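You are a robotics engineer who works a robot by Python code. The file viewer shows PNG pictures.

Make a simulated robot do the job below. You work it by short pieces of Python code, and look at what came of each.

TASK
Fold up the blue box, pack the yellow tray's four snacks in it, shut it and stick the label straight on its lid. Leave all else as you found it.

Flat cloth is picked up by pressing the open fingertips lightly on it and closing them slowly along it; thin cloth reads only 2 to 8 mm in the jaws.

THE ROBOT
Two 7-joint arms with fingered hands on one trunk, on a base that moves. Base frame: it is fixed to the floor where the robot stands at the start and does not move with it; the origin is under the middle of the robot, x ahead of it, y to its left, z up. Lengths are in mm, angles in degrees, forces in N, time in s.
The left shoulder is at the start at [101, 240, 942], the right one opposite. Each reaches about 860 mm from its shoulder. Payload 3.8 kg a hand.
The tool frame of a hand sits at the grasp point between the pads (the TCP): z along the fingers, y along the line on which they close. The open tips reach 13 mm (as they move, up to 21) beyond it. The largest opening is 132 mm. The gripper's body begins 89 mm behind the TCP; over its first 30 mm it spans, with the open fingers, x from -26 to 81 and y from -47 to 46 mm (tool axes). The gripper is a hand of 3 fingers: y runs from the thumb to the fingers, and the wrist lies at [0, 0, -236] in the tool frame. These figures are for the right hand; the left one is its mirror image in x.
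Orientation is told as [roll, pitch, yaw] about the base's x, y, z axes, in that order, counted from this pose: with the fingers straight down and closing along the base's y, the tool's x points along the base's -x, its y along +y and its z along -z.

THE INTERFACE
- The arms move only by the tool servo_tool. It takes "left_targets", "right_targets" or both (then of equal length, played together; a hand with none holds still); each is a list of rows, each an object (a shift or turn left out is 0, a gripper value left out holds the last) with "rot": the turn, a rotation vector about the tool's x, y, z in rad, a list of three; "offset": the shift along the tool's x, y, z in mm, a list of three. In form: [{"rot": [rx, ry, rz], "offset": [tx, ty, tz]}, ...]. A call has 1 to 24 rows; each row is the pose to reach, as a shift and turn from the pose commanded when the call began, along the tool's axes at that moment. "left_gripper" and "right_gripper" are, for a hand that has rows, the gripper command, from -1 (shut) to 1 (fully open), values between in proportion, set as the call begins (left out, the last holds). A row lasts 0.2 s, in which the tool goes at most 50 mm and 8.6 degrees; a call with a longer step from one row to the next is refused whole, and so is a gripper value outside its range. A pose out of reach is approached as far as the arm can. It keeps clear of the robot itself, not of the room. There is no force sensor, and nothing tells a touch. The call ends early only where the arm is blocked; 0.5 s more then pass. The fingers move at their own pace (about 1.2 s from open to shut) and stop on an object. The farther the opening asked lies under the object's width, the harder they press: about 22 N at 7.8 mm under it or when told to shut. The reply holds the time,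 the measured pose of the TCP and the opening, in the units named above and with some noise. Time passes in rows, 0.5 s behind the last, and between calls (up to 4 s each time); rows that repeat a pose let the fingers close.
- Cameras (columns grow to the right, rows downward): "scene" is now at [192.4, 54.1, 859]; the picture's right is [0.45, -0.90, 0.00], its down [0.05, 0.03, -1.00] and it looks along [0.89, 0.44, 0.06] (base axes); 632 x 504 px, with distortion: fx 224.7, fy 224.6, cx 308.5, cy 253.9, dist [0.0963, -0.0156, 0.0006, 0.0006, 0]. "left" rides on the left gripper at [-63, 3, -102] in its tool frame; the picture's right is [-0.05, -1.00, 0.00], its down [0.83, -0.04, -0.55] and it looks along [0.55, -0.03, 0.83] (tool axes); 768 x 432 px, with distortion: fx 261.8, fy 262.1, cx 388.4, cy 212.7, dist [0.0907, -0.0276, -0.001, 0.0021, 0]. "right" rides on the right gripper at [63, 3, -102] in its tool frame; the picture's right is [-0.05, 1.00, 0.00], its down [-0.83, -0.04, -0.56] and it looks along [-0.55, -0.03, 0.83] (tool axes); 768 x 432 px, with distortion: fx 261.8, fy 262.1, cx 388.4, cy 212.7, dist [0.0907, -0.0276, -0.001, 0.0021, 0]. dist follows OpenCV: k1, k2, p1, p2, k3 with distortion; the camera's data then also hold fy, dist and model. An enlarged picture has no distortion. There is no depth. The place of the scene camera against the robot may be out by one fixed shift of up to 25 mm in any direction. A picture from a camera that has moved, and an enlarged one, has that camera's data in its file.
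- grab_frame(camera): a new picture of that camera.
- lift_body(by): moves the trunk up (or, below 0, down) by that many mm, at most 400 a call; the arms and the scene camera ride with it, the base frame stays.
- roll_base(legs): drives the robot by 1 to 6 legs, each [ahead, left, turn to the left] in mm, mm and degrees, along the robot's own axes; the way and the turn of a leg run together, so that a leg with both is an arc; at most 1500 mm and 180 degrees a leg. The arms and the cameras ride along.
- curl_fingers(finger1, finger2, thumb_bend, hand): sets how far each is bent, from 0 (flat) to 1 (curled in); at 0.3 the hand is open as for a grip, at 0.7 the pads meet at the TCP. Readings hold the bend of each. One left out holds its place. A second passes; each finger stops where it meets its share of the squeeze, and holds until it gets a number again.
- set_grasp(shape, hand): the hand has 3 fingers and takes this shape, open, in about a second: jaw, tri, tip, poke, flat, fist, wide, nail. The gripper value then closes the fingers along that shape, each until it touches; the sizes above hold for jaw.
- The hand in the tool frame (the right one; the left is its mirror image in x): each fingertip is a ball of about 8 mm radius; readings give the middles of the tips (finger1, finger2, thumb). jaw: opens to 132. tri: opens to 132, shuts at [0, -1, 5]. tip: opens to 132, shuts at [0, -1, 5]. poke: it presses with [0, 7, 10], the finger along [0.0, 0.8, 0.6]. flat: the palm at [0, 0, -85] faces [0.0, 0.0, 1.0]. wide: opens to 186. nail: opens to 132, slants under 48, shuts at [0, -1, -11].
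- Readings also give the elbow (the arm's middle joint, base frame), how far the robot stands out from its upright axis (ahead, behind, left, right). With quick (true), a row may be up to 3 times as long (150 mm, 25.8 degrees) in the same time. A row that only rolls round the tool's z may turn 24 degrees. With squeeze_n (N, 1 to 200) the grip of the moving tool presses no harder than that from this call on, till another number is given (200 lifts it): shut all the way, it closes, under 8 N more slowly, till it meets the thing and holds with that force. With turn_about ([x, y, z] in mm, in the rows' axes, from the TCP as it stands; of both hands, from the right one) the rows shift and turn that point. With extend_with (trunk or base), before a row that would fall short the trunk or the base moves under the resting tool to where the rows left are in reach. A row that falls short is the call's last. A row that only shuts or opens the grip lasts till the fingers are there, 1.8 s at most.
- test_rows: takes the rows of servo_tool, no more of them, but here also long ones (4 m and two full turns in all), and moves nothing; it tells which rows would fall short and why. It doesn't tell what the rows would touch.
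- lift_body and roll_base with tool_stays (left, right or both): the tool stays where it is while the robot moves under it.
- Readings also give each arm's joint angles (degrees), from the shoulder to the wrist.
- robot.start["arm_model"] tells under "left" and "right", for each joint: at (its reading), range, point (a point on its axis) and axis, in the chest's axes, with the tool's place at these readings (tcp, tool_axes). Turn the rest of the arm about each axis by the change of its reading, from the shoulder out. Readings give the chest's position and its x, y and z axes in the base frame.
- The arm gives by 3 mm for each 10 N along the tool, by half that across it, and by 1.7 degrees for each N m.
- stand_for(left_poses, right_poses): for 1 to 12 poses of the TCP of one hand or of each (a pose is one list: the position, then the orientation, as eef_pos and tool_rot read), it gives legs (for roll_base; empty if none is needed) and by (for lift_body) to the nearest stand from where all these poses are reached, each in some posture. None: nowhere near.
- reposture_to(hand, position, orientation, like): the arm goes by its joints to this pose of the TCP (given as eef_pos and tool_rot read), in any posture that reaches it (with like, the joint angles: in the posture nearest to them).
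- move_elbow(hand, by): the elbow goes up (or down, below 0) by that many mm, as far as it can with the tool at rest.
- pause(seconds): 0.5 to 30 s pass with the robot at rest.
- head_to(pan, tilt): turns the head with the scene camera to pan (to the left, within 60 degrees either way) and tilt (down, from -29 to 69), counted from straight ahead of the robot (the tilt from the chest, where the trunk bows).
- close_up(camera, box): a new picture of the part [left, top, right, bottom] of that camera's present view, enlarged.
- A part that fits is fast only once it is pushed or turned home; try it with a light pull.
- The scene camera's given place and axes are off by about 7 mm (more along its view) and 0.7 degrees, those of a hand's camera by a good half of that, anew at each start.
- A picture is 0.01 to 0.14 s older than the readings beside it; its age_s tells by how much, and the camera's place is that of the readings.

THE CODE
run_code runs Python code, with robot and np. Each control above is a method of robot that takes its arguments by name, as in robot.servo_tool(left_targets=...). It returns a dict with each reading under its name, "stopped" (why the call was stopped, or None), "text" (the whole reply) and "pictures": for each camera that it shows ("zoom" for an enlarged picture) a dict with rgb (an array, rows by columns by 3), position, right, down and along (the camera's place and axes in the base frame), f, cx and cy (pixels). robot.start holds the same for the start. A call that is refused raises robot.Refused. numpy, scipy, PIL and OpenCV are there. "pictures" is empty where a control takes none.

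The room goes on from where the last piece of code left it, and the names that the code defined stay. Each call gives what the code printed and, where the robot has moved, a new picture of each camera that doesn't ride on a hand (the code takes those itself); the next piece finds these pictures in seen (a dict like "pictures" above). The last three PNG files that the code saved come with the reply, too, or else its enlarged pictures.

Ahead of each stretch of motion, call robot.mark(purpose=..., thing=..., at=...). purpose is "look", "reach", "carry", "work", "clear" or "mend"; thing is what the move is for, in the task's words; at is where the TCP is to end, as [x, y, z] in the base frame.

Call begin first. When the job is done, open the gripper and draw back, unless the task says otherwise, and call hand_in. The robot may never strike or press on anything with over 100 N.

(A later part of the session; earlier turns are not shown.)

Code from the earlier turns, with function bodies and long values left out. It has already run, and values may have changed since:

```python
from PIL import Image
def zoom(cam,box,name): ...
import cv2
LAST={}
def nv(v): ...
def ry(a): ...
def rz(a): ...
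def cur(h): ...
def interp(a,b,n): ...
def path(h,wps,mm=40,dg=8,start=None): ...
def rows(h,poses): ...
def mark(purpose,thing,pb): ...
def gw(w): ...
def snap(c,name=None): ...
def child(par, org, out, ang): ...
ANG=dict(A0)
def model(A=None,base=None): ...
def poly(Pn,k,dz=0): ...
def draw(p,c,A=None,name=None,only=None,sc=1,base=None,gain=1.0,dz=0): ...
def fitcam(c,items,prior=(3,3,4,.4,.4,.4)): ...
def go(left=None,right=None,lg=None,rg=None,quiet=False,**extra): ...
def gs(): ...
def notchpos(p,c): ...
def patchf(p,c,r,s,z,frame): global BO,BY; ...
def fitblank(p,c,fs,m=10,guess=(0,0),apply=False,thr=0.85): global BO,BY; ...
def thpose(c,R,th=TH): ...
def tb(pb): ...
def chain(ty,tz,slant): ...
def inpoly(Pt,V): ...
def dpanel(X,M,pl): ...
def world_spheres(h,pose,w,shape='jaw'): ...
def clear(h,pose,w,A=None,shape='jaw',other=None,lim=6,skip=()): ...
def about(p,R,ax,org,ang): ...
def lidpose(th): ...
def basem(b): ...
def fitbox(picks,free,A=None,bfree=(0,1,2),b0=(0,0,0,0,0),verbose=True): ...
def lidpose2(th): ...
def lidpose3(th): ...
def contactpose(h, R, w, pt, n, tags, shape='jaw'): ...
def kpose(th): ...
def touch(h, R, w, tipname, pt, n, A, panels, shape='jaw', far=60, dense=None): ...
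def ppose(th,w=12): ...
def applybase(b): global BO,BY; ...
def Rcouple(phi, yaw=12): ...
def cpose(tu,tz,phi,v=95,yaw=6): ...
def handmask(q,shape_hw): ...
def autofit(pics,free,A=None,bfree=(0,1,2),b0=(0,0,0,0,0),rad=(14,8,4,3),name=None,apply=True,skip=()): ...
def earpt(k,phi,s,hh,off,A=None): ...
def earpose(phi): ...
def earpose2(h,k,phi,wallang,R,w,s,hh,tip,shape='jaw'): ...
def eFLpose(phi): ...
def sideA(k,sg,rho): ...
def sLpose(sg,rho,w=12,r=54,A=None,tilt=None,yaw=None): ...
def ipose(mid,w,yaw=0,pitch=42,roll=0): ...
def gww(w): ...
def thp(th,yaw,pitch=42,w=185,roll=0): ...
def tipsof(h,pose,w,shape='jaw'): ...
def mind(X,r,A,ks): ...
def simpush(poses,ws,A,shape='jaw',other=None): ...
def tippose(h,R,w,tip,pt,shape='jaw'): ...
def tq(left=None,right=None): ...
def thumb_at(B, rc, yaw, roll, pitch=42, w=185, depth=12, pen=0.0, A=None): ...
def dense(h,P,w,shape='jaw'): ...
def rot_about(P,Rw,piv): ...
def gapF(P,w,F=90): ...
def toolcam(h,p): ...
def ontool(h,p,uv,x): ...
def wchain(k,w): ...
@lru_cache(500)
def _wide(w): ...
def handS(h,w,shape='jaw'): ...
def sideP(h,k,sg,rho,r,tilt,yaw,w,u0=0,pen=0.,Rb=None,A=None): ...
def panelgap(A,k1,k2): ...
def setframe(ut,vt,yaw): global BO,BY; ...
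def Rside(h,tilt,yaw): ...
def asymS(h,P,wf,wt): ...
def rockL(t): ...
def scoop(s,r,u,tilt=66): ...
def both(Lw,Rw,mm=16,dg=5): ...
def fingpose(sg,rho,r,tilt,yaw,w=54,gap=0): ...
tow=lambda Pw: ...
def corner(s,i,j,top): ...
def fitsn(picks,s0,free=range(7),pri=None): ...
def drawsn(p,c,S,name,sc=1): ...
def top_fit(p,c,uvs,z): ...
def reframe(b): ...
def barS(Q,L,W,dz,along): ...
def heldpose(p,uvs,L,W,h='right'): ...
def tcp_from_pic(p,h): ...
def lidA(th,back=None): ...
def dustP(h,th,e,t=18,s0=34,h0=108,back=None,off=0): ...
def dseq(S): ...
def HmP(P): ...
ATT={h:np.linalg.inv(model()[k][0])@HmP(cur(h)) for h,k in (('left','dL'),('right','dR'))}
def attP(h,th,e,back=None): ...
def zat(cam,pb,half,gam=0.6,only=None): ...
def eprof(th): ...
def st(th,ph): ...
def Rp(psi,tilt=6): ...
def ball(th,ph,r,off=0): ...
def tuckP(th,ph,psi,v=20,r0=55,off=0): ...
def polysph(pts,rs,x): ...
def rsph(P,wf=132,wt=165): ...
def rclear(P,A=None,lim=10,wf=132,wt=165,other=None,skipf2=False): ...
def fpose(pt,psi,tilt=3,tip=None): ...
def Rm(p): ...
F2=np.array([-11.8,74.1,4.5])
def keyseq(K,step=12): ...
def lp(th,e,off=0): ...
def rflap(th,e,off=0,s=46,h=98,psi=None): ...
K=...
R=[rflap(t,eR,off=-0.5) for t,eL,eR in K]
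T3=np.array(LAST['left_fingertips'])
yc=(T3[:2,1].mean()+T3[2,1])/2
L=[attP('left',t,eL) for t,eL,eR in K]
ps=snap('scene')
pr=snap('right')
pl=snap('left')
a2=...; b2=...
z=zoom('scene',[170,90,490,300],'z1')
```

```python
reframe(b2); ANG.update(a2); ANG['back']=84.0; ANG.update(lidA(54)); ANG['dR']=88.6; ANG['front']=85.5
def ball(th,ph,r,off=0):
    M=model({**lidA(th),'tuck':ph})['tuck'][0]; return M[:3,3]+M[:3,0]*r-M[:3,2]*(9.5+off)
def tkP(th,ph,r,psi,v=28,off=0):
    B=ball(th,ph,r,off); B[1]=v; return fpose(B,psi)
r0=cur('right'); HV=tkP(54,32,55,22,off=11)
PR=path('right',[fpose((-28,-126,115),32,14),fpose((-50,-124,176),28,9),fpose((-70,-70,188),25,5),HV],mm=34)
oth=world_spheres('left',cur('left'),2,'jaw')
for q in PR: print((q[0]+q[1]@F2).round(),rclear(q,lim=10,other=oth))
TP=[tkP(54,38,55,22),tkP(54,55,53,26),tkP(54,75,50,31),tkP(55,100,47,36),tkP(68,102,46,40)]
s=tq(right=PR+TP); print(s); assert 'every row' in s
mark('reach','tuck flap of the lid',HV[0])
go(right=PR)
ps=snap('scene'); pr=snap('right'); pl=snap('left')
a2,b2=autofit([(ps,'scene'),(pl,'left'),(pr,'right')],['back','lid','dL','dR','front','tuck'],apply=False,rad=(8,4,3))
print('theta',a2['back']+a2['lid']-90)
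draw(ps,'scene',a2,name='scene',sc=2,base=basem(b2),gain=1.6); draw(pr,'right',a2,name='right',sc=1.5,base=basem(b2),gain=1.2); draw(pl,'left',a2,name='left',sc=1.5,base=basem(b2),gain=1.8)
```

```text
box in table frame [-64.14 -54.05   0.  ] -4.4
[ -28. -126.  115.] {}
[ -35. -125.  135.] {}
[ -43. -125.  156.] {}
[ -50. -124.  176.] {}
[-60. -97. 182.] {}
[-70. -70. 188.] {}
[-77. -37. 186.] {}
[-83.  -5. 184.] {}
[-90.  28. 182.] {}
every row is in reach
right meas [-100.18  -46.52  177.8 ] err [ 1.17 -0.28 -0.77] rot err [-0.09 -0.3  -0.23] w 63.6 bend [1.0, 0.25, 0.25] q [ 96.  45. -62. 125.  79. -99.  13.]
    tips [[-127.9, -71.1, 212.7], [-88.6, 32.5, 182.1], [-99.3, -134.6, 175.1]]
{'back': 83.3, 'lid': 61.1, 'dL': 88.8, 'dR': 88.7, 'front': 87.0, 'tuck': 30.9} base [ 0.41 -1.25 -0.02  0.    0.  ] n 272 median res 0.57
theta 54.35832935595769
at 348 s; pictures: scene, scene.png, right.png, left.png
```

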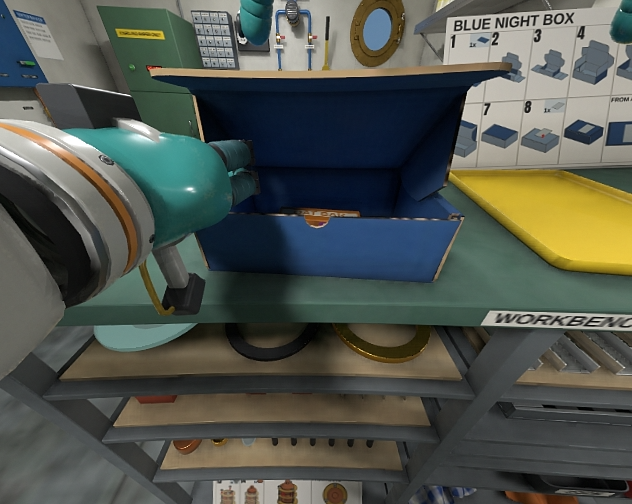

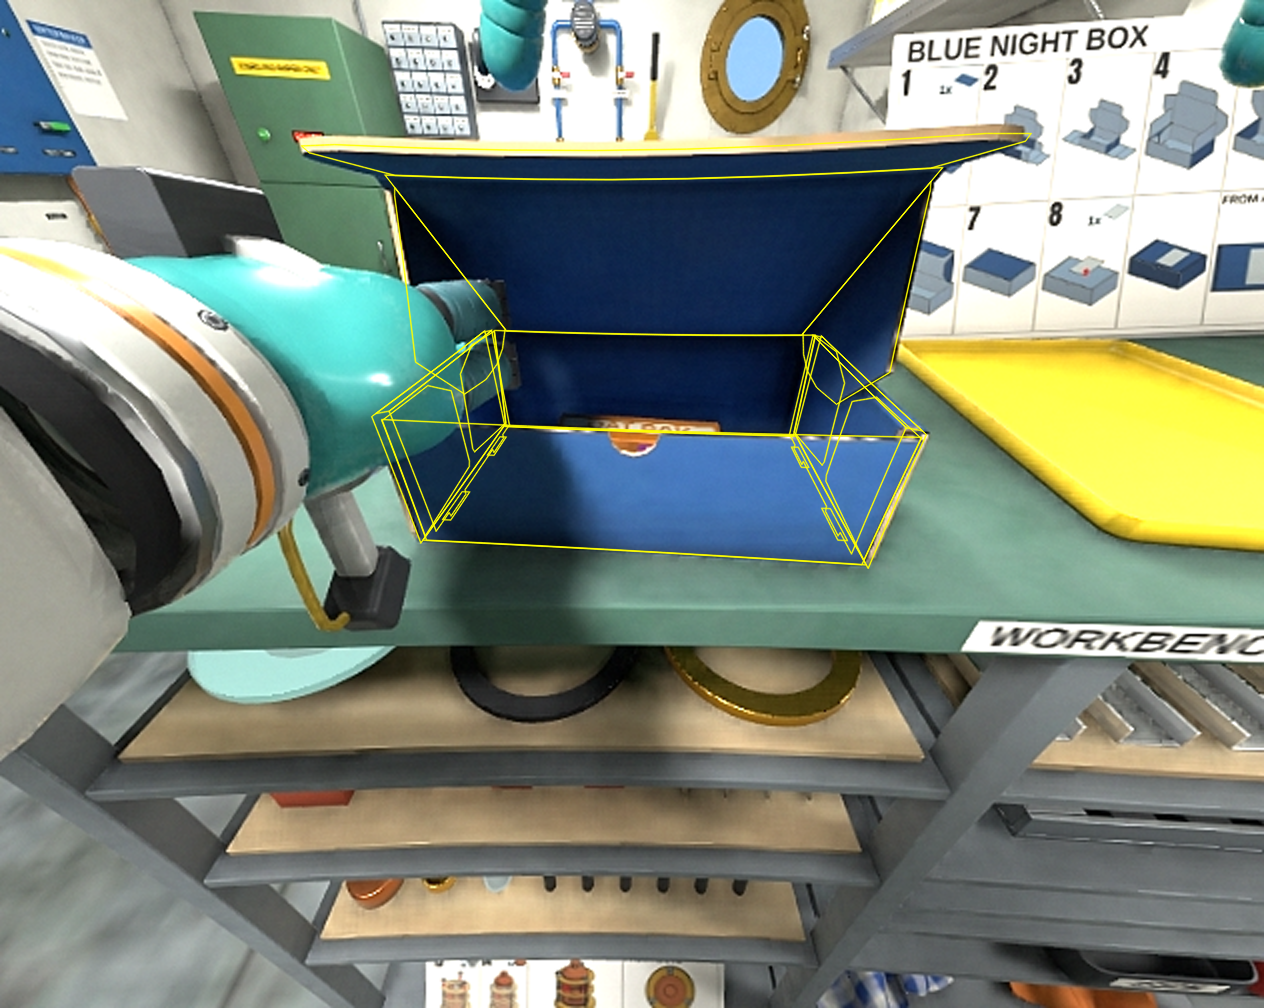

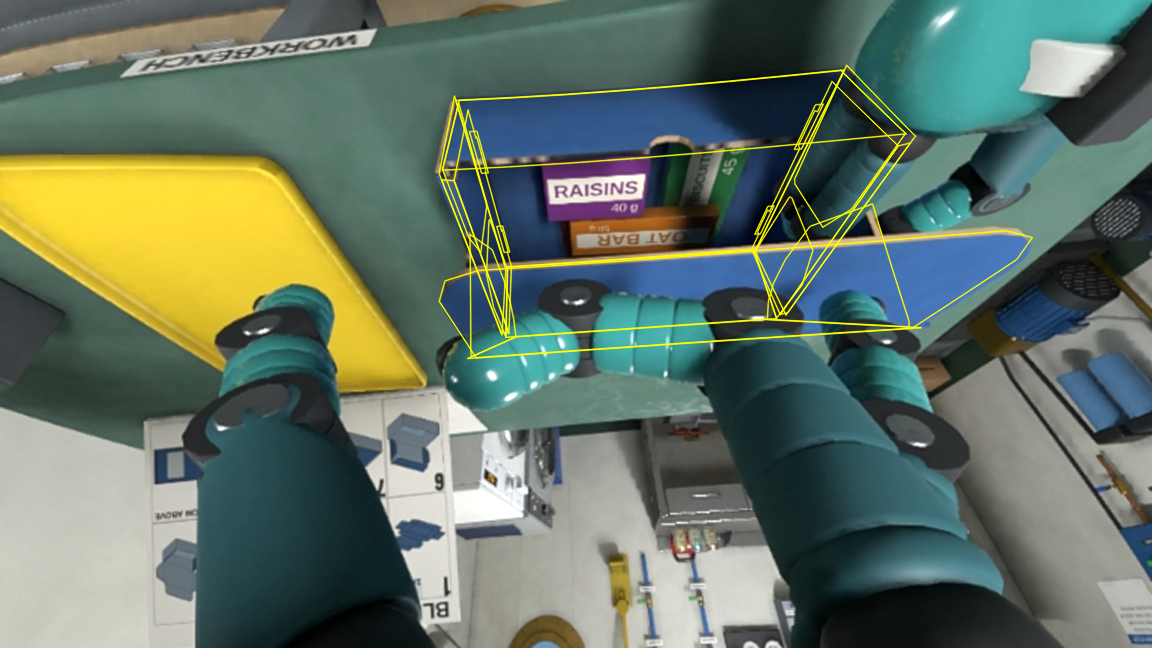

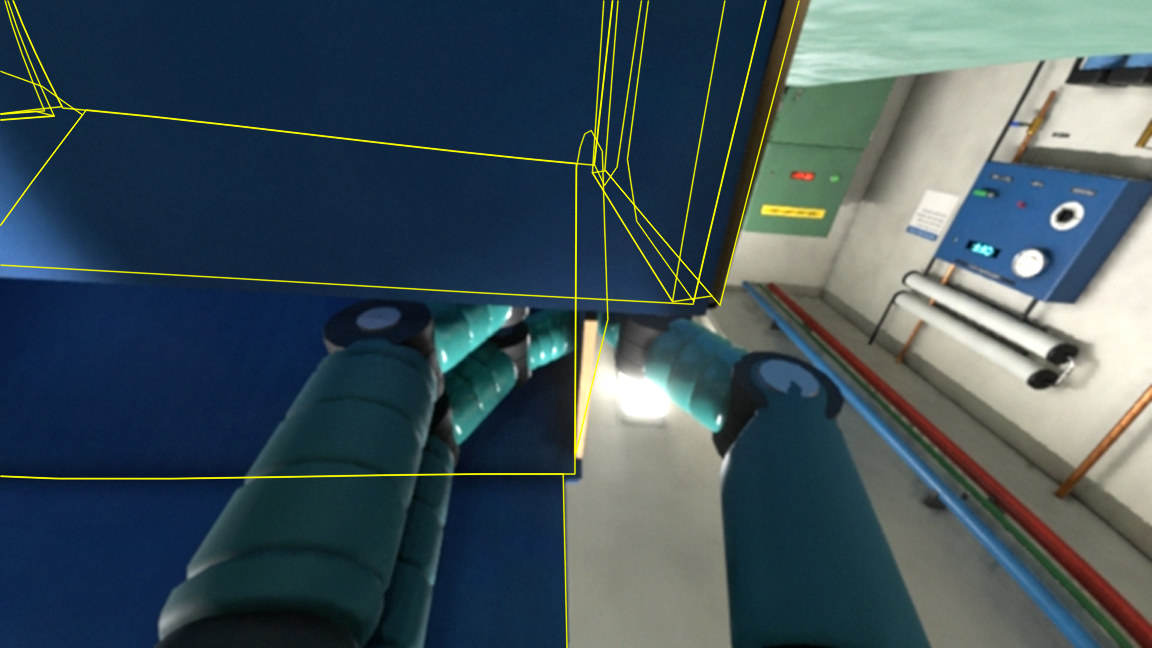

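```python
reframe(b2); ANG.update(a2); ANG['dL']=94; ANG['front']=85.8; thB=ANG['back']+ANG['lid']-90
F2=np.array(LAST['right_fingertips'][1]); print(F2)
def lidpt(th,h,off=0):
    M=model(lidA(th))['lid'][0]; return M[:3,3]+M[:3,0]*h-M[:3,2]*(9.5+off)
def clamp(th,w,tau,gam,vf,h=50,off=0,gap=0.5):
    from scipy.optimize import brentq
    z=np.array([np.sin(np.radians(gam))*np.sin(np.radians(tau)),-np.cos(np.radians(gam))*np.sin(np.radians(tau)),-np.cos(np.radians(tau))])
    y0=nv(np.array([0,0,1.])-z*z[2]); R0=np.c_[np.cross(y0,z),y0,z]
    S,tag=handS('left',w,'jaw'); f1=S[tag=='f1_tip'][-1,:3]; tt=S[tag=='th_tip'][-1,:3]
    Pf=lidpt(th,h,off); Pf[1]=vf; Mb=model()['back'][0]
    def pose(ro): R=R0@rz(ro); return (Pf-R@f1,R)
    def g(ro): P=pose(ro); return -(P[0]+P[1]@tt-Mb[:3,3])@Mb[:3,2]-(9.5+gap)
    rs=np.arange(-85,86,5.); gs=[g(r_) for r_ in rs]
    i=[k for k in range(len(rs)-1) if gs[k]*gs[k+1]<=0]; i=min(i,key=lambda k:abs(rs[k]))
    return pose(brentq(g,rs[i],rs[i+1]))
sh=np.array([-507,240,308.])
for tau,gam,vf,w in [(80,0,40,56),(70,0,30,60),(60,0,20,68),(50,0,10,80),(60,10,15,68),(70,10,25,60)]:
    print(tau,gam,vf,w)
    for th in (thB,68,90):
        P=clamp(th,w,tau,gam,vf,gap=0.5 if th<80 else 4); A={**lidA(th),'dL':88.6,'dR':88.6,'tuck':95}
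        print('   ',round(th),tipsof('left',P,w),'reach',round(np.linalg.norm(P[0]-236*P[1][:,2]-sh)),clear('left',P,w,A,lim=9))
```

```text
box in table frame [-63.83 -55.33   0.  ] -4.4
[-12.1  78.9   4.3]
80 0 40 56
    54 {'f1_tip': [46.8, 40.0, 109.4], 'f2_tip': [68.4, 38.2, 119.6], 'th_tip': [89.3, 50.5, 49.7]} reach 610 {'back:th': 2, 'back:th_tip': 0, 'eBL:th': 3, 'lid:f1': 6, 'lid:f1_tip': 0, 'sL:th': 5}
    68 {'f1_tip': [39.1, 40.0, 100.0], 'f2_tip': [59.2, 37.7, 112.9], 'th_tip': [88.8, 49.5, 46.1]} reach 608 {'back:th': 2, 'back:th_tip': 0, 'eBL:th': 3, 'lid:f1': 7, 'lid:f1_tip': 0, 'sL:th': 4}
    90 {'f1_tip': [31.9, 40.0, 82.0], 'f2_tip': [49.1, 37.1, 98.5], 'th_tip': [91.5, 47.6, 38.9]} reach 608 {'back:th': 5, 'back:th_tip': 3, 'eBL:th': 5, 'lid:f1': 8, 'lid:f1_tip': 0, 'sL:th': 7}
70 0 30 60
    54 {'f1_tip': [46.8, 30.0, 109.4], 'f2_tip': [68.7, 26.7, 118.5], 'th_tip': [89.0, 52.4, 47.8]} reach 598 {'back:th': -1, 'back:th_tip': 0, 'eBL:th': 0, 'lid:f1': 8, 'lid:f1_tip': 0, 'lid:th': 8, 'dL:th': 9, 'sL:th': 3, 'r1L:th': 7}
    68 {'f1_tip': [39.1, 30.0, 100.0], 'f2_tip': [59.8, 25.8, 111.5], 'th_tip': [88.5, 50.6, 43.4]} reach 596 {'back:th': -1, 'back:th_tip': -1, 'eBL:th': 0, 'lid:f1_tip': 0, 'lid:th': 8, 'sL:th': 2, 'r1L:th': 6, 'r2L:th': 8}
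    90 {'f1_tip': [31.9, 30.0, 82.0], 'f2_tip': [50.2, 24.7, 96.6], 'th_tip': [91.0, 47.4, 34.2]} reach 596 {'back:th': 0, 'back:th_tip': 3, 'eBL:th': 1, 'lid:f1_tip': 0, 'sL:body': 8, 'sL:th': 2, 'r1L:body': 9, 'r1L:th': 7}
60 0 20 68
    54 {'f1_tip': [46.8, 20.0, 109.4], 'f2_tip': [69.2, 15.7, 116.9], 'th_tip': [88.6, 57.5, 44.5]} reach 590 {'back:th': -2, 'back:th_tip': -1, 'eBL:th': -2, 'lid:f1_tip': 0, 'lid:th': 5, 'dL:th': 5, 'sL:th': 3, 'r1L:th': 6, 'r2L:th': 7}
    68 {'f1_tip': [39.1, 20.0, 100.0], 'f2_tip': [60.5, 14.6, 109.4], 'th_tip': [88.0, 55.3, 38.9]} reach 587 {'back:th': -4, 'back:th_tip': 0, 'eBL:th': -3, 'lid:f1_tip': 0, 'lid:th': 3, 'dL:th': 4, 'sL:th': 1, 'r1L:th': 4, 'r2L:th': 6}
    90 {'f1_tip': [31.9, 20.0, 82.0], 'f2_tip': [51.6, 13.2, 93.8], 'th_tip': [90.2, 51.5, 27.4]} reach 587 {'back:th': -4, 'back:th_tip': 3, 'eBL:th': -3, 'lid:f1_tip': 0, 'lid:th': 4, 'dL:th': 4, 'sL:cam': 7, 'sL:th': -2, 'r1L:cam': 8, 'r1L:th': 2, 'r2L:th': 4}
50 0 10 80
    54 {'f1_tip': [46.8, 10.0, 109.4], 'f2_tip': [69.6, 5.2, 115.1], 'th_tip': [88.3, 66.9, 41.6]} reach 585 {'back:th': -2, 'back:th_tip': -1, 'eBL:th': -2, 'lid:cam': 8, 'lid:f1_tip': 0, 'lid:th': 4, 'dL:cam': 7, 'dL:th': 4, 'sL:th': 3, 'r1L:th': 6, 'r2L:th': 7}
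    68 {'f1_tip': [39.1, 10.0, 100.0], 'f2_tip': [61.2, 4.1, 107.1], 'th_tip': [87.5, 64.6, 35.0]} reach 582 {'back:th': -5, 'back:th_tip': 0, 'eBL:th': -3, 'lid:f1_tip': 0, 'lid:th': 2, 'dL:th': 3, 'sL:th': 2, 'r1L:th': 4, 'r2L:th': 5}
    90 {'f1_tip': [31.9, 10.0, 82.0], 'f2_tip': [52.9, 2.5, 90.9], 'th_tip': [89.5, 60.8, 21.5]} reach 582 {'back:th': -6, 'back:th_tip': 3, 'eBL:th': -6, 'lid:f1_tip': 0, 'lid:f2_tip': 9, 'lid:th': 1, 'dL:th': 1, 'sL:th': -1, 'r1L:th': 2, 'r2L:th': 2}
60 10 15 68
    54 {'f1_tip': [46.8, 15.0, 109.4], 'f2_tip': [68.8, 13.4, 118.8], 'th_tip': [89.1, 58.2, 48.4]} reach 554 {'back:th': -10, 'back:th_tip': -1, 'eBL:th': -9, 'lid:f1': 8, 'lid:f1_tip': 0, 'lid:th': 0, 'dL:cam': 5, 'dL:th': -1, 'sL:th': -4, 'r1L:th': -2, 'r2L:th': -1}
    68 {'f1_tip': [39.1, 15.0, 100.0], 'f2_tip': [60.1, 12.1, 111.3], 'th_tip': [88.6, 56.8, 43.7]} reach 551 {'back:th': -10, 'back:th_tip': 0, 'eBL:th': -8, 'lid:f1_tip': 0, 'lid:th': -1, 'dL:cam': 8, 'dL:th': 0, 'sL:th': -7, 'r1L:th': -4, 'r2L:th': -3}
    90 {'f1_tip': [31.9, 15.0, 82.0], 'f2_tip': [51.1, 10.4, 95.6], 'th_tip': [90.8, 54.0, 33.3]} reach 551 {'back:th': -10, 'back:th_tip': 3, 'eBL:th': -9, 'lid:f1_tip': 0, 'lid:th': 1, 'dL:th': -1, 'sL:cam': -1, 'sL:th': -9, 'r1L:cam': -1, 'r1L:th': -6, 'r2L:cam': 4, 'r2L:th': -4}
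70 10 25 60
    54 {'f1_tip': [46.8, 25.0, 109.4], 'f2_tip': [68.3, 24.8, 120.0], 'th_tip': [89.4, 54.1, 51.0]} reach 560 {'back:th': -8, 'back:th_tip': -1, 'eBL:th': -6, 'lid:f1': 6, 'lid:f1_tip': 0, 'lid:th': 4, 'dL:th': 4, 'sL:cam': 9, 'sL:th': -6, 'r1L:cam': 9, 'r1L:th': -3, 'r2L:th': 0}
    68 {'f1_tip': [39.1, 25.0, 100.0], 'f2_tip': [59.3, 23.8, 113.0], 'th_tip': [89.0, 53.3, 47.3]} reach 557 {'back:th': -7, 'back:th_tip': -1, 'eBL:th': -7, 'lid:f1': 8, 'lid:f1_tip': 0, 'lid:th': 5, 'dL:th': 3, 'sL:cam': 4, 'sL:th': -6, 'r1L:cam': 4, 'r1L:th': -3, 'r2L:th': 0}
    90 {'f1_tip': [31.9, 25.0, 82.0], 'f2_tip': [49.5, 22.2, 98.1], 'th_tip': [91.6, 51.3, 39.3]} reach 558 {'back:th': -6, 'back:th_tip': 3, 'eBL:th': -6, 'lid:f1_tip': 0, 'lid:th': 7, 'dL:th': 3, 'sL:cam': 5, 'sL:th': -6, 'r1L:cam': 8, 'r1L:th': -1, 'r2L:th': 1}
at 348 s; pictures: none, as the robot has not moved
```

```python
CW=56
def cl(th,gap=0.5,off=0,h=50): return clamp(th,CW,82,-2,42,h=h,gap=gap,off=off)
C0=cl(thB); Cp=(C0[0]+[6,0,6],C0[1]); Cq=(Cp[0]-C0[1][:,2]*92,C0[1])
l0=cur('left'); W0=(l0[0]+[0,4,0],l0[1]); W1=(W0[0]-l0[1][:,2]*50,l0[1]); m=interp(W1,Cq,10)
PLa=path('left',[(W1[0],W1[1],17)],start=W0)
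PLb=path('left',[((-80,160,112),m[1][1]),((-15,185,108),m[5][1]),Cq,(Cp[0],Cp[1],24)],mm=32,dg=8.4,start=W1)
RC=tkP(thB,38,55,22); oth=rsph(RC)
A={**lidA(thB),'dL':88.6,'dR':88.6,'tuck':38}; A3={**lidA(thB-4),'dL':88.6,'dR':88.6,'tuck':46}
for q in [W0]+PLa: print(q[0].round(),clear('left',q,30,A,lim=10,other=oth),clear('left',q,30,A3,lim=8))
for q in PLb: print(q[0].round(),clear('left',q,CW,A,lim=8,other=oth),clear('left',q,CW,A3,lim=4))
print(len(PLa),len(PLb),tq(left=[W0]+PLa+PLb+[C0]))
print(tq(left=PLa[-1:]+PLb[::2]+[C0,cl(68),cl(90,4)]))
```

```text
[-23. 105. 100.] {} {}
[-40. 104. 102.] {} {}
[-56. 103. 103.] {} {}
[-73. 102. 105.] {} {}
[-75. 122. 107.] {} {}
[-78. 141. 110.] {} {}
[-80. 160. 112.] {} {}
[-67. 165. 111.] {} {}
[-54. 170. 110.] {} {}
[-41. 175. 110.] {} {}
[-28. 180. 109.] {} {}
[-15. 185. 108.] {} {}
[  5. 176. 107.] {} {}
[ 24. 167. 105.] {} {}
[ 44. 158. 104.] {} {}
[ 63. 149. 103.] {} {}
[ 83. 141. 102.] {} {}
[ 82. 118.  99.] {'back:th_tip': 7, 'eBL:th_tip': 8} {}
[81. 95. 95.] {'back:th_tip': 6} {}
[80. 72. 92.] {'back:th_tip': 5} {}
[79. 50. 89.] {'back:th_tip': 5} {}
3 17 left hand would fall short: row 6, 7 (row 6: joint 4 at its end (1 is at the shoulder); short by 6.0 mm and 2.0 degrees; another posture of the arm reaches the last pose;
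left hand would fall short: row 3, 8 (row 3: joint 4 at its end (1 is at the shoulder); short by 26.0 mm and 9.0 degrees; another posture of the arm reaches the last pose
at 348 s; pictures: scene
```

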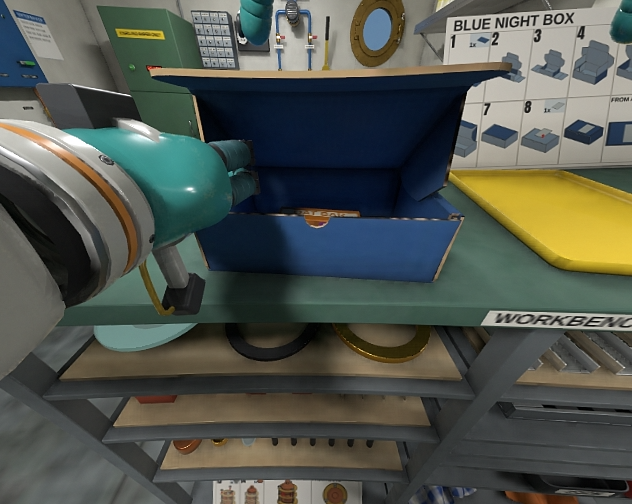

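```python
W1=(W0[0]-l0[1][:,2]*46,l0[1]); m=interp(W1,Cq,20)
PLa=path('left',[(W1[0],W1[1],16)],start=W0)
PLb=path('left',[((-66,150,102),m[3][1]),((-15,180,102),m[10][1]),Cq,(Cp[0],Cp[1],24)],mm=32,dg=8.4,start=W1)
print([(clear('left',q,30,A,lim=10,other=oth),clear('left',q,30,A3,lim=8)) for q in [W0]+PLa])
for q in PLb: print(q[0].round(),clear('left',q,CW,A,lim=12,other=oth),clear('left',q,30,A,lim=12),clear('left',q,CW,A3,lim=4))
print(len(PLa),len(PLb)); print(robot.test_rows(left_targets=rows('left',PLa+PLb+[C0,cl(68),cl(90,4)]))['text'][:600])
```

```text
[({}, {}), ({}, {}), ({}, {}), ({}, {})]
[-68. 118. 104.] {} {'dL:f1_tip': 10, 'dL:f2_tip': 12} {}
[-67. 134. 103.] {} {'dL:f1_tip': 10, 'dL:f2_tip': 11, 'r1L:f1_tip': 10, 'r2L:f1_tip': 11} {}
[-66. 150. 102.] {} {} {}
[-56. 156. 102.] {} {} {}
[-46. 162. 102.] {} {} {}
[-35. 168. 102.] {} {} {}
[-25. 174. 102.] {} {} {}
[-15. 180. 102.] {} {} {}
[  1. 173. 102.] {} {} {}
[ 18. 167. 102.] {} {} {}
[ 34. 160. 102.] {} {} {}
[ 50. 154. 102.] {} {} {}
[ 66. 147. 102.] {} {} {}
[ 83. 141. 102.] {} {} {}
[ 82. 118.  99.] {'back:th_tip': 7, 'eBL:th_tip': 8} {'back:th_tip': 1, 'eBL:th_tip': 2, 'lid:th_tip': 6, 'dL:th_tip': 7, 'sL:th_tip': 7, 'r1L:th_tip': 10, 'r2L:th_tip': 11} {}
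[81. 95. 95.] {'back:th': 10, 'back:th_tip': 6, 'eBL:th': 12, 'eBL:th_tip': 11, 'lid:th_tip': 9} {'back:th': 4, 'back:th_tip': -1, 'eBL:th': 6, 'eBL:th_tip': 6, 'lid:f1_tip': 8, 'lid:th': 8, 'lid:th_tip': -1, 'dL:th': 11, 'dL:th_tip': 5, 'sL:th': 12} {}
[80. 72. 92.] {'back:th': 10, 'back:th_tip': 5, 'lid:f1_tip': 11, 'lid:th_tip': 11} {'back:th': 4, 'back:th_tip': -2, 'eBL:th': 11, 'lid:f1': 11, 'lid:f1_tip': 5, 'lid:th': 8, 'lid:th_tip': -1} {}
[79. 50. 89.] {'back:th': 9, 'back:th_tip': 5, 'eBL:th': 9, 'lid:f1_tip': 8} {'back:th': 4, 'back:th_tip': -2, 'eBL:th': 8, 'lid:f1': 8, 'lid:f1_tip': 2, 'lid:th': 9, 'lid:th_tip': 1, 'sL:th': 11} {}
3 18
left hand would fall short: row 17 (row 17: the arm is stretched; short by 3.0 mm and 1.0 degrees; another posture of the arm reaches the last pose; with extend_with the robot looks for a place from which the rows are in reach)
left fingertips at the last pose, as now bent (base frame): [[688.0, 336.0, 938.0], [704.0, 329.0, 955.0], [706.0, 332.0, 937.0]]
at 348 s; pictures: scene
```

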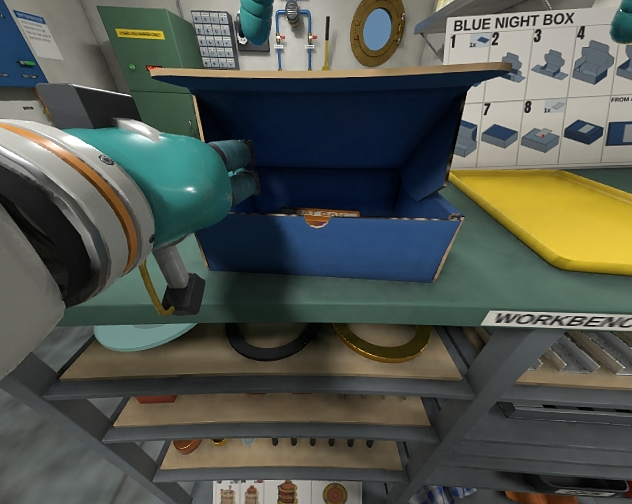

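```python
def cl(th,gap=0.5,off=0,h=50): return clamp(th,CW,82,0,42,h=h,gap=gap,off=off)
C0=cl(thB); Cp=(C0[0]+[6,0,6],C0[1]); Cq=(Cp[0]-C0[1][:,2]*92,rz(7)@C0[1]); m=interp(W1,Cq,20)
PLb=path('left',[((-66,150,102),m[3][1]),((-15,180,102),m[10][1]),Cq],mm=32,dg=8.4,start=W1)
PLc=path('left',[(Cp[0],Cp[1],24)],start=Cq)
print([clear('left',q,CW,A,lim=7,other=oth) for q in PLb+PLc])
s=robot.test_rows(left_targets=rows('left',PLa+PLb+PLc+[C0,cl(68),cl(90,4)]))['text'].split('\n')[0]; print(s); assert 'every row' in s
RC=tkP(thB,39,55,22); RC=(RC[0]+[0,cur('right')[0][1]-RC[0][1],0],RC[1]); VP=(RC[0]+RC[1]@F2)[1]; print(VP)
mark('work','tuck flap of the lid',RC[0])
go(right=path('right',[RC],mm=7))
mark('reach','lid and back wall of the box',Cq[0])
go(left=[W0,W0,W0],lg=gw(30),quiet=True); print(LAST['left_grip_width']); assert LAST['left_grip_width']>20
go(left=PLa,quiet=True)
go(left=PLb,lg=gw(CW))
ps=snap('scene'); pr=snap('right'); pl=snap('left')
a2,b2=autofit([(ps,'scene'),(pl,'left'),(pr,'right')],['back','lid','dL','dR','front','tuck'],A={'dL':88.6,'tuck':40},apply=False,rad=(10,6,4,3))
print('theta',a2['back']+a2['lid']-90)
draw(ps,'scene',a2,name='scene',sc=2,base=basem(b2),gain=1.6); draw(pr,'right',a2,name='right',sc=1.5,base=basem(b2),gain=1.2); draw(pl,'left',a2,name='left',sc=1.5,base=basem(b2),gain=1.3)
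```

```text
[{}, {}, {}, {}, {}, {}, {}, {}, {}, {}, {}, {}, {}, {'back:th_tip': 5, 'eBL:th_tip': 6}, {'back:th_tip': 4}, {'back:th_tip': 4}, {'back:th': 7, 'back:th_tip': 5}]
every row is in reach
33.99975154130642
right meas [-102.31  -46.17  160.8 ] err [ 0.78 -1.15  1.63] rot err [ 0.09  0.1  -0.13] w 63.6 bend [1.0, 0.25, 0.25] q [ 94.  45. -64. 126.  77. -98.  13.]
    tips [[-129.7, -70.9, 195.8], [-91.2, 33.3, 166.5], [-101.4, -134.2, 157.8]]
30.3
left meas [ 78.34 141.87 101.8 ] err [-0.86  0.32 -0.03] rot err [0.12 0.1  0.02] w 54.9 bend [0.53, 0.53, 0.53] q [ 69.  47. -70.  48.  -7.  73.  49.]
    tips [[53.5, 130.3, 128.4], [75.3, 130.9, 137.8], [93.8, 144.5, 68.2]]
{'back': 87.6, 'lid': 56.2, 'dL': 92.7, 'dR': 90.5, 'front': 86.0, 'tuck': 36.3} base [ 1.33  1.24 -0.04  0.    0.  ] n 351 median res 0.7
theta 53.8080117408382
at 355 s; pictures: scene, scene.png, right.png, left.png
```

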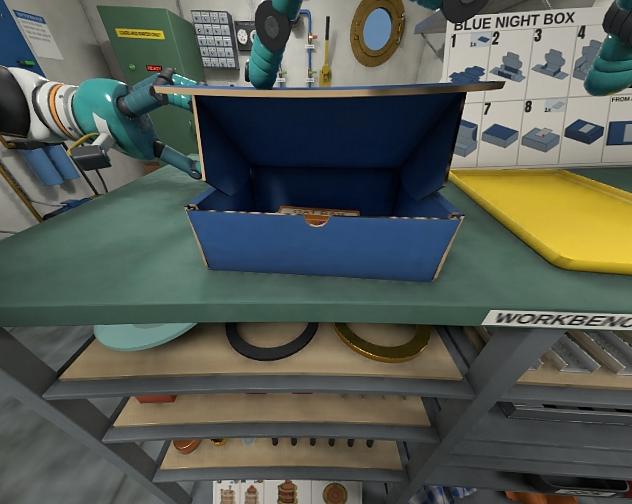

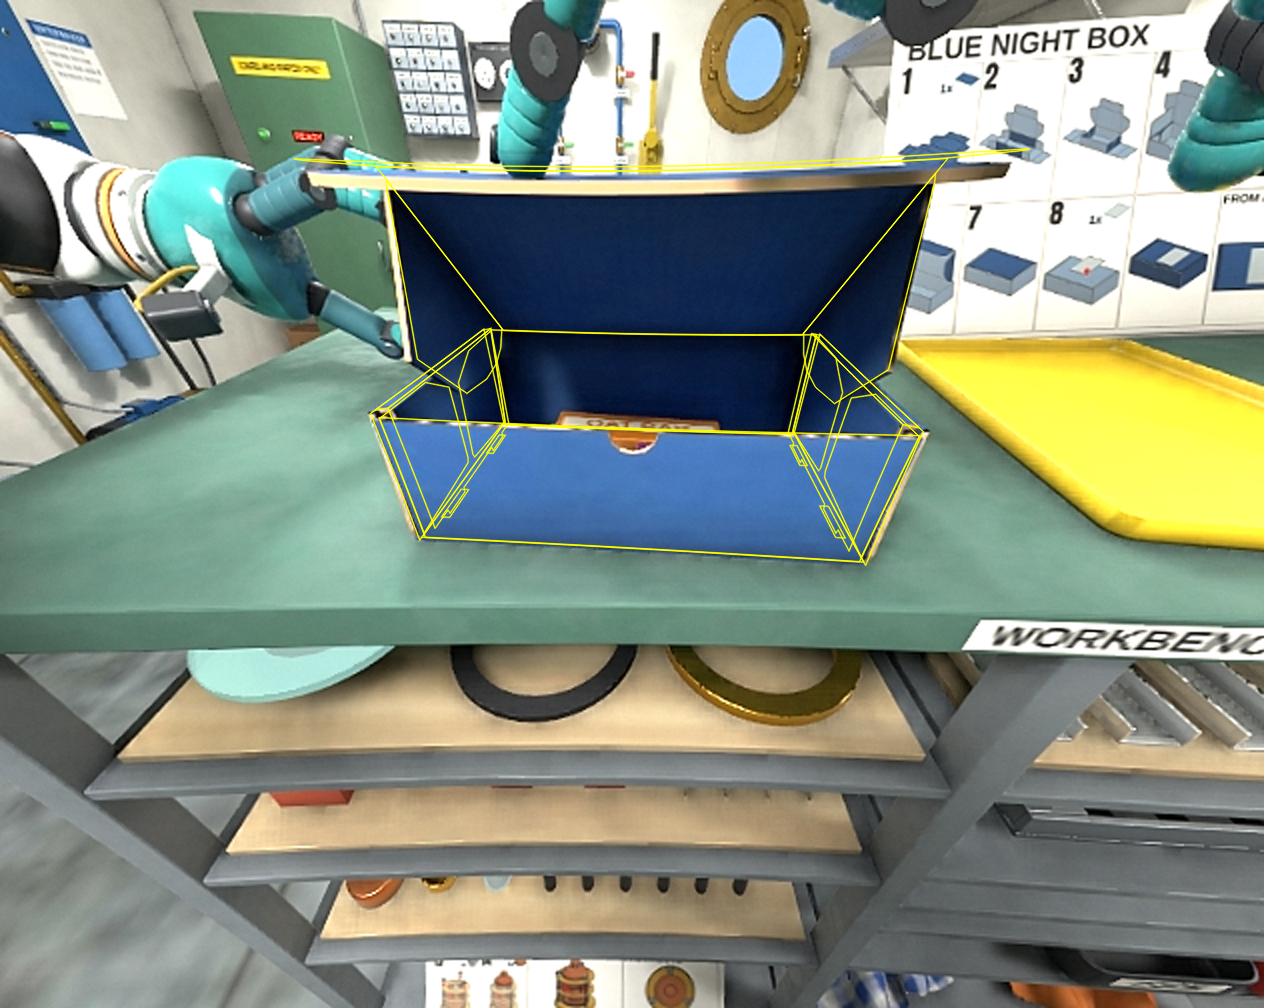

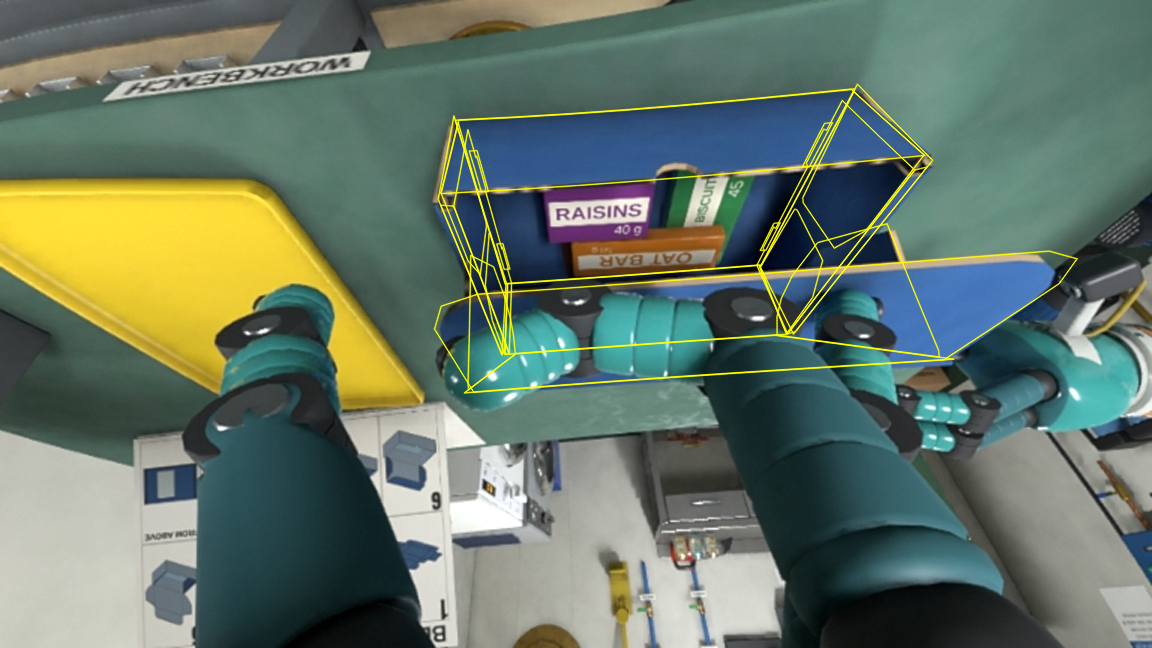

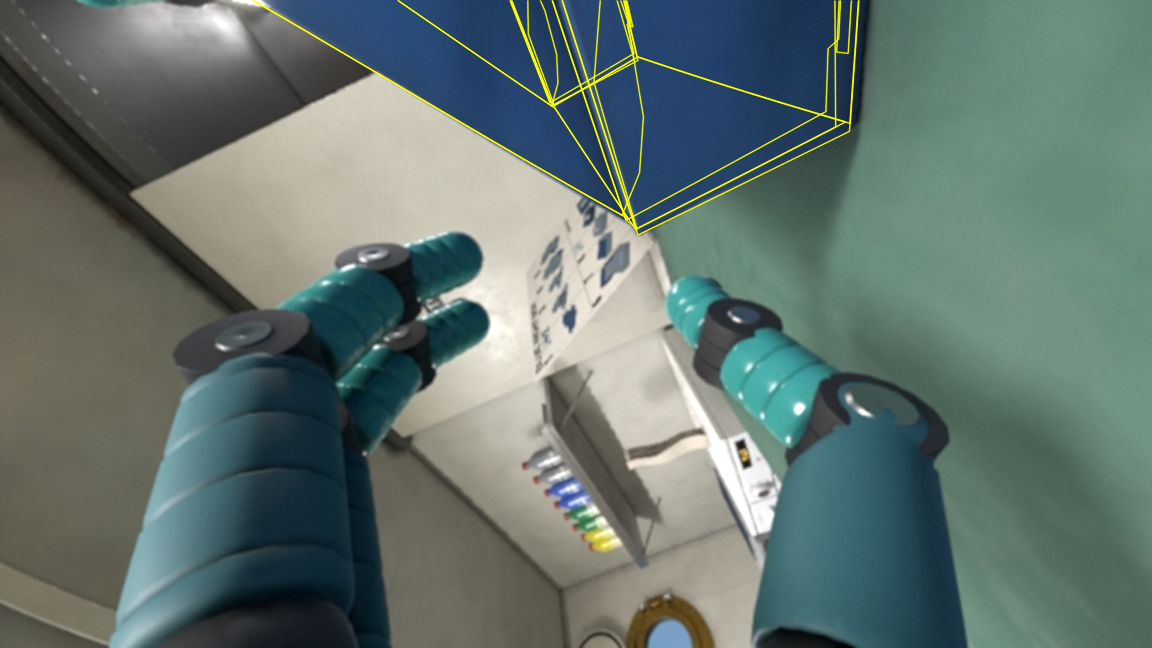

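```python
z=robot.close_up(camera='left',box=[330,40,600,192])['pictures']['zoom']
im1=np.clip((z['rgb']/255.)**0.7*255,0,255).astype(np.uint8)
a3,b3=autofit([(ps,'scene'),(pl,'left'),(pr,'right')],['back','lid','tuck'],A={'dL':88.6,'dR':88.6,'tuck':42,'back':84,'lid':60,'front':86},apply=False,rad=(5,3,3))
print('theta',a3['back']+a3['lid']-90)
im2=draw(pl,'left',{**a3,'back':83.3,'lid':60.5},sc=3,base=basem(b3),gain=1.3,only=['back','lid','sL'])[120:576,990:1800]
Image.fromarray(np.vstack([cv2.resize(im1,(810,456)),im2])).save('zz.png')
draw(ps,'scene',a3,name='scene',sc=2,base=basem(b3),gain=1.6); draw(pr,'right',a3,name='right',sc=1.5,base=basem(b3),gain=1.2)
```

```text
{'back': 86.2, 'lid': 58.3, 'tuck': 26.8} base [1.35 1.21 0.17 0.   0.  ] n 311 median res 0.81
theta 54.50680176505841
at 355 s; pictures: zz.png, scene.png, right.png
```

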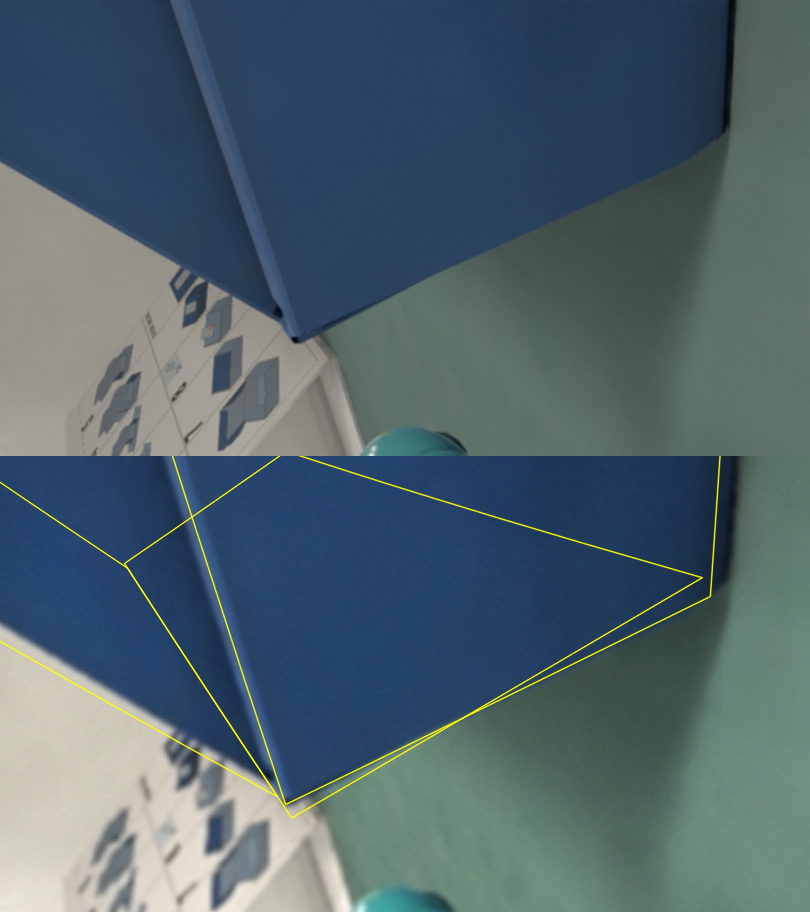

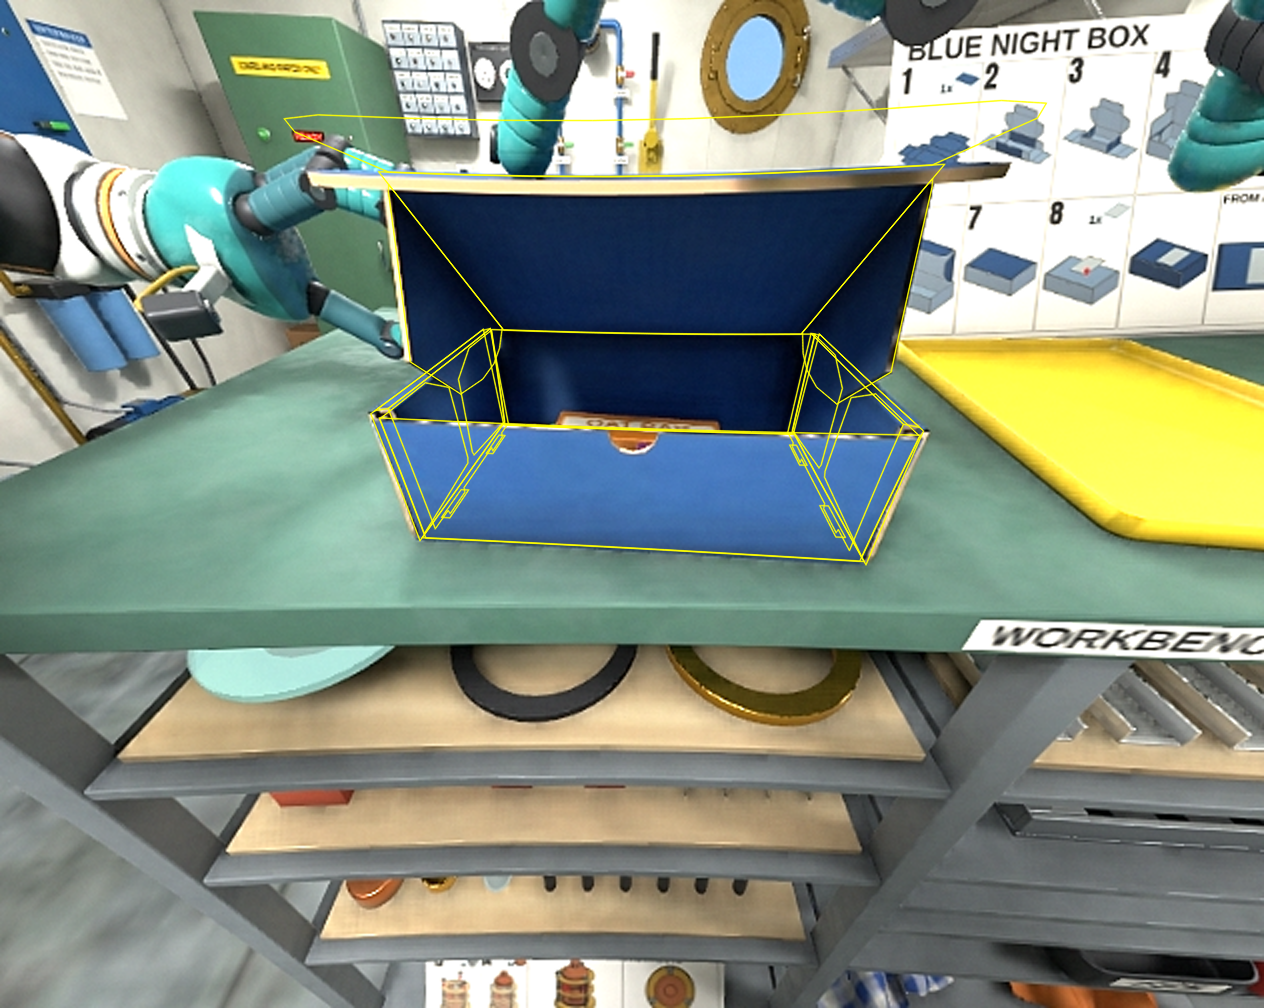

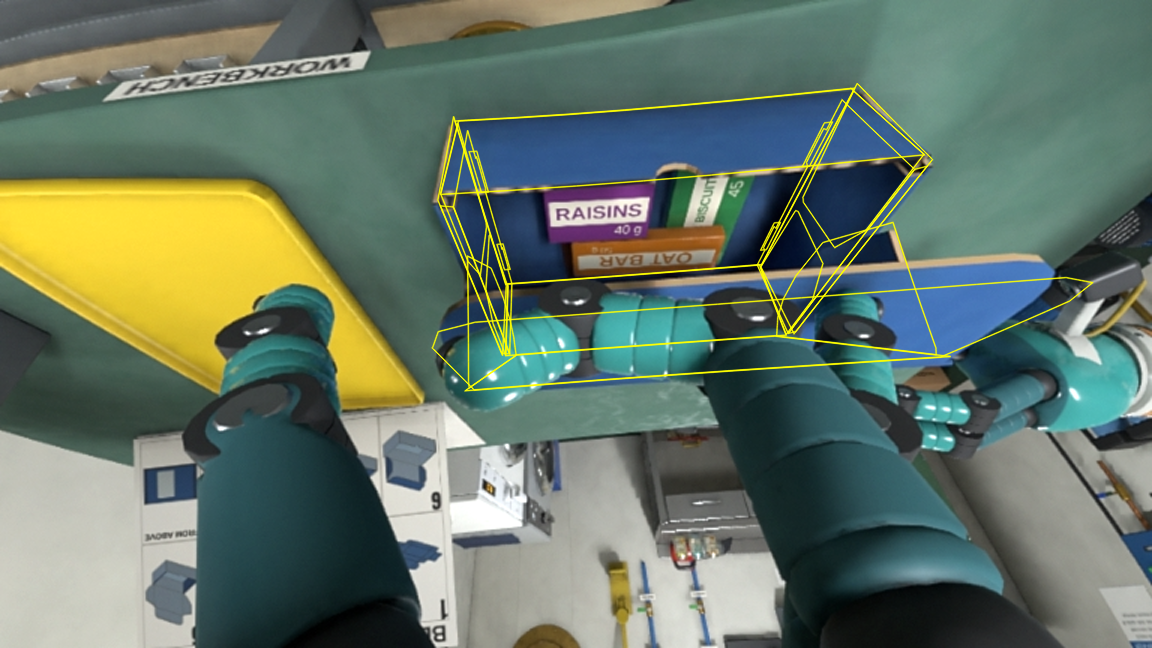

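```python
reframe(np.array([0.5,1.2,0,0,0])); ANG.update({'back':85.0,'dL':88.6,'dR':88.6,'tuck':39,'front':86}); ANG.update(lidA(54))
draw(ps,'scene',name='chk',sc=2,gain=1.6)
P=cur('right'); B=P[0]+P[1]@F2; M=model()['tuck'][0]; print('ball',B,'in tuck',(B-M[:3,3])@M[:3,:3]); VP=B[1]
C0=cl(54,gap=0,off=-0.5); Cp=(C0[0]+[6,0,6],C0[1])
PLc=path('left',[(Cp[0],Cp[1],24),(C0[0],C0[1],5)])
print([clear('left',q,CW,lim=4) for q in PLc])
KT=[(54,39,53.5,22),(54,50,52,24),(54,61,50.5,27),(54,72,49,29),(54.5,83,47.5,32),(55,93,46,34),(55.5,103,45,36)]
PRt=[tkP(*k,v=VP) for k in KT[1:]]
oth=world_spheres('left',C0,CW,'jaw')
for k,q in zip(KT[1:],PRt): print(k,(q[0]+q[1]@F2).round(),rclear(q,{**lidA(k[0]),'tuck':k[1]},other=oth,skipf2=True,wf=140))
PLt=[cl(k[0],gap=0,off=-0.5) for k in KT[1:]]
s=tq(PLc+PLt,[P]*len(PLc)+PRt); print(s); assert 'every row' in s
mark('reach','lid and back wall of the box',C0[0])
go(left=PLc)
mark('work','tuck flap of the lid',PRt[-1][0])
go(PLt,PRt)
ANG.update(lidA(55.5)); ANG['tuck']=100
ps=snap('scene'); pr=snap('right'); pl=snap('left')
draw(ps,'scene',name='scene',sc=2,gain=1.4); draw(pr,'right',name='right',sc=1.5,gain=1.2); draw(pl,'left',name='left',sc=1.5,gain=1.3)
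```

```text
box in table frame [-63.24 -54.17   0.  ] -4.4
ball [-92.31  32.8  163.55] in tuck [53.98 32.8  -8.14]
[{}, {}, {}, {}, {'back:th_tip': 2, 'lid:f1_tip': 4}, {'back:th': 1, 'back:th_tip': -1, 'eBL:th': 2, 'lid:f1_tip': 0, 'sL:th': 3}]
(54, 50, 52, 24) [-91.  33. 155.] {}
(54, 61, 50.5, 27) [-88.  33. 146.] {}
(54, 72, 49, 29) [-83.  33. 137.] {}
(54.5, 83, 47.5, 32) [-78.  33. 129.] {}
(55, 93, 46, 34) [-72.  33. 122.] {}
(55.5, 103, 45, 36) [-66.  33. 117.] {}
every row is in reach
left meas [71.61 52.12 84.8 ] err [0.53 1.69 1.63] rot err [-0.   -0.28  0.01] w 54.9 bend [0.53, 0.53, 0.53] q [ 72.  37. -72.  44. -10.  73.  48.]
    tips [[45.3, 43.8, 111.2], [66.9, 41.7, 120.8], [87.6, 52.8, 51.4]]
left meas [71.03 52.38 82.9 ] err [0.47 2.01 0.26] rot err [0.05 0.08 0.07] w 55.3 bend [0.53, 0.53, 0.53] q [ 72.  37. -72.  43. -10.  73.  47.]
    tips [[44.5, 44.0, 109.0], [66.0, 41.9, 118.9], [87.3, 53.1, 49.6]]
right meas [-78.41 -45.85 111.5 ] err [-3.01  0.37  1.73] rot err [0.24 0.2  0.41] w 63.6 bend [1.0, 0.24, 0.25] q [ 90.  42. -74. 131.  53. -97.  19.]
    tips [[-113.2, -71.0, 138.9], [-68.3, 33.3, 117.9], [-76.0, -133.9, 108.6]]
at 359 s; pictures: scene, scene.png, right.png, left.png
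```

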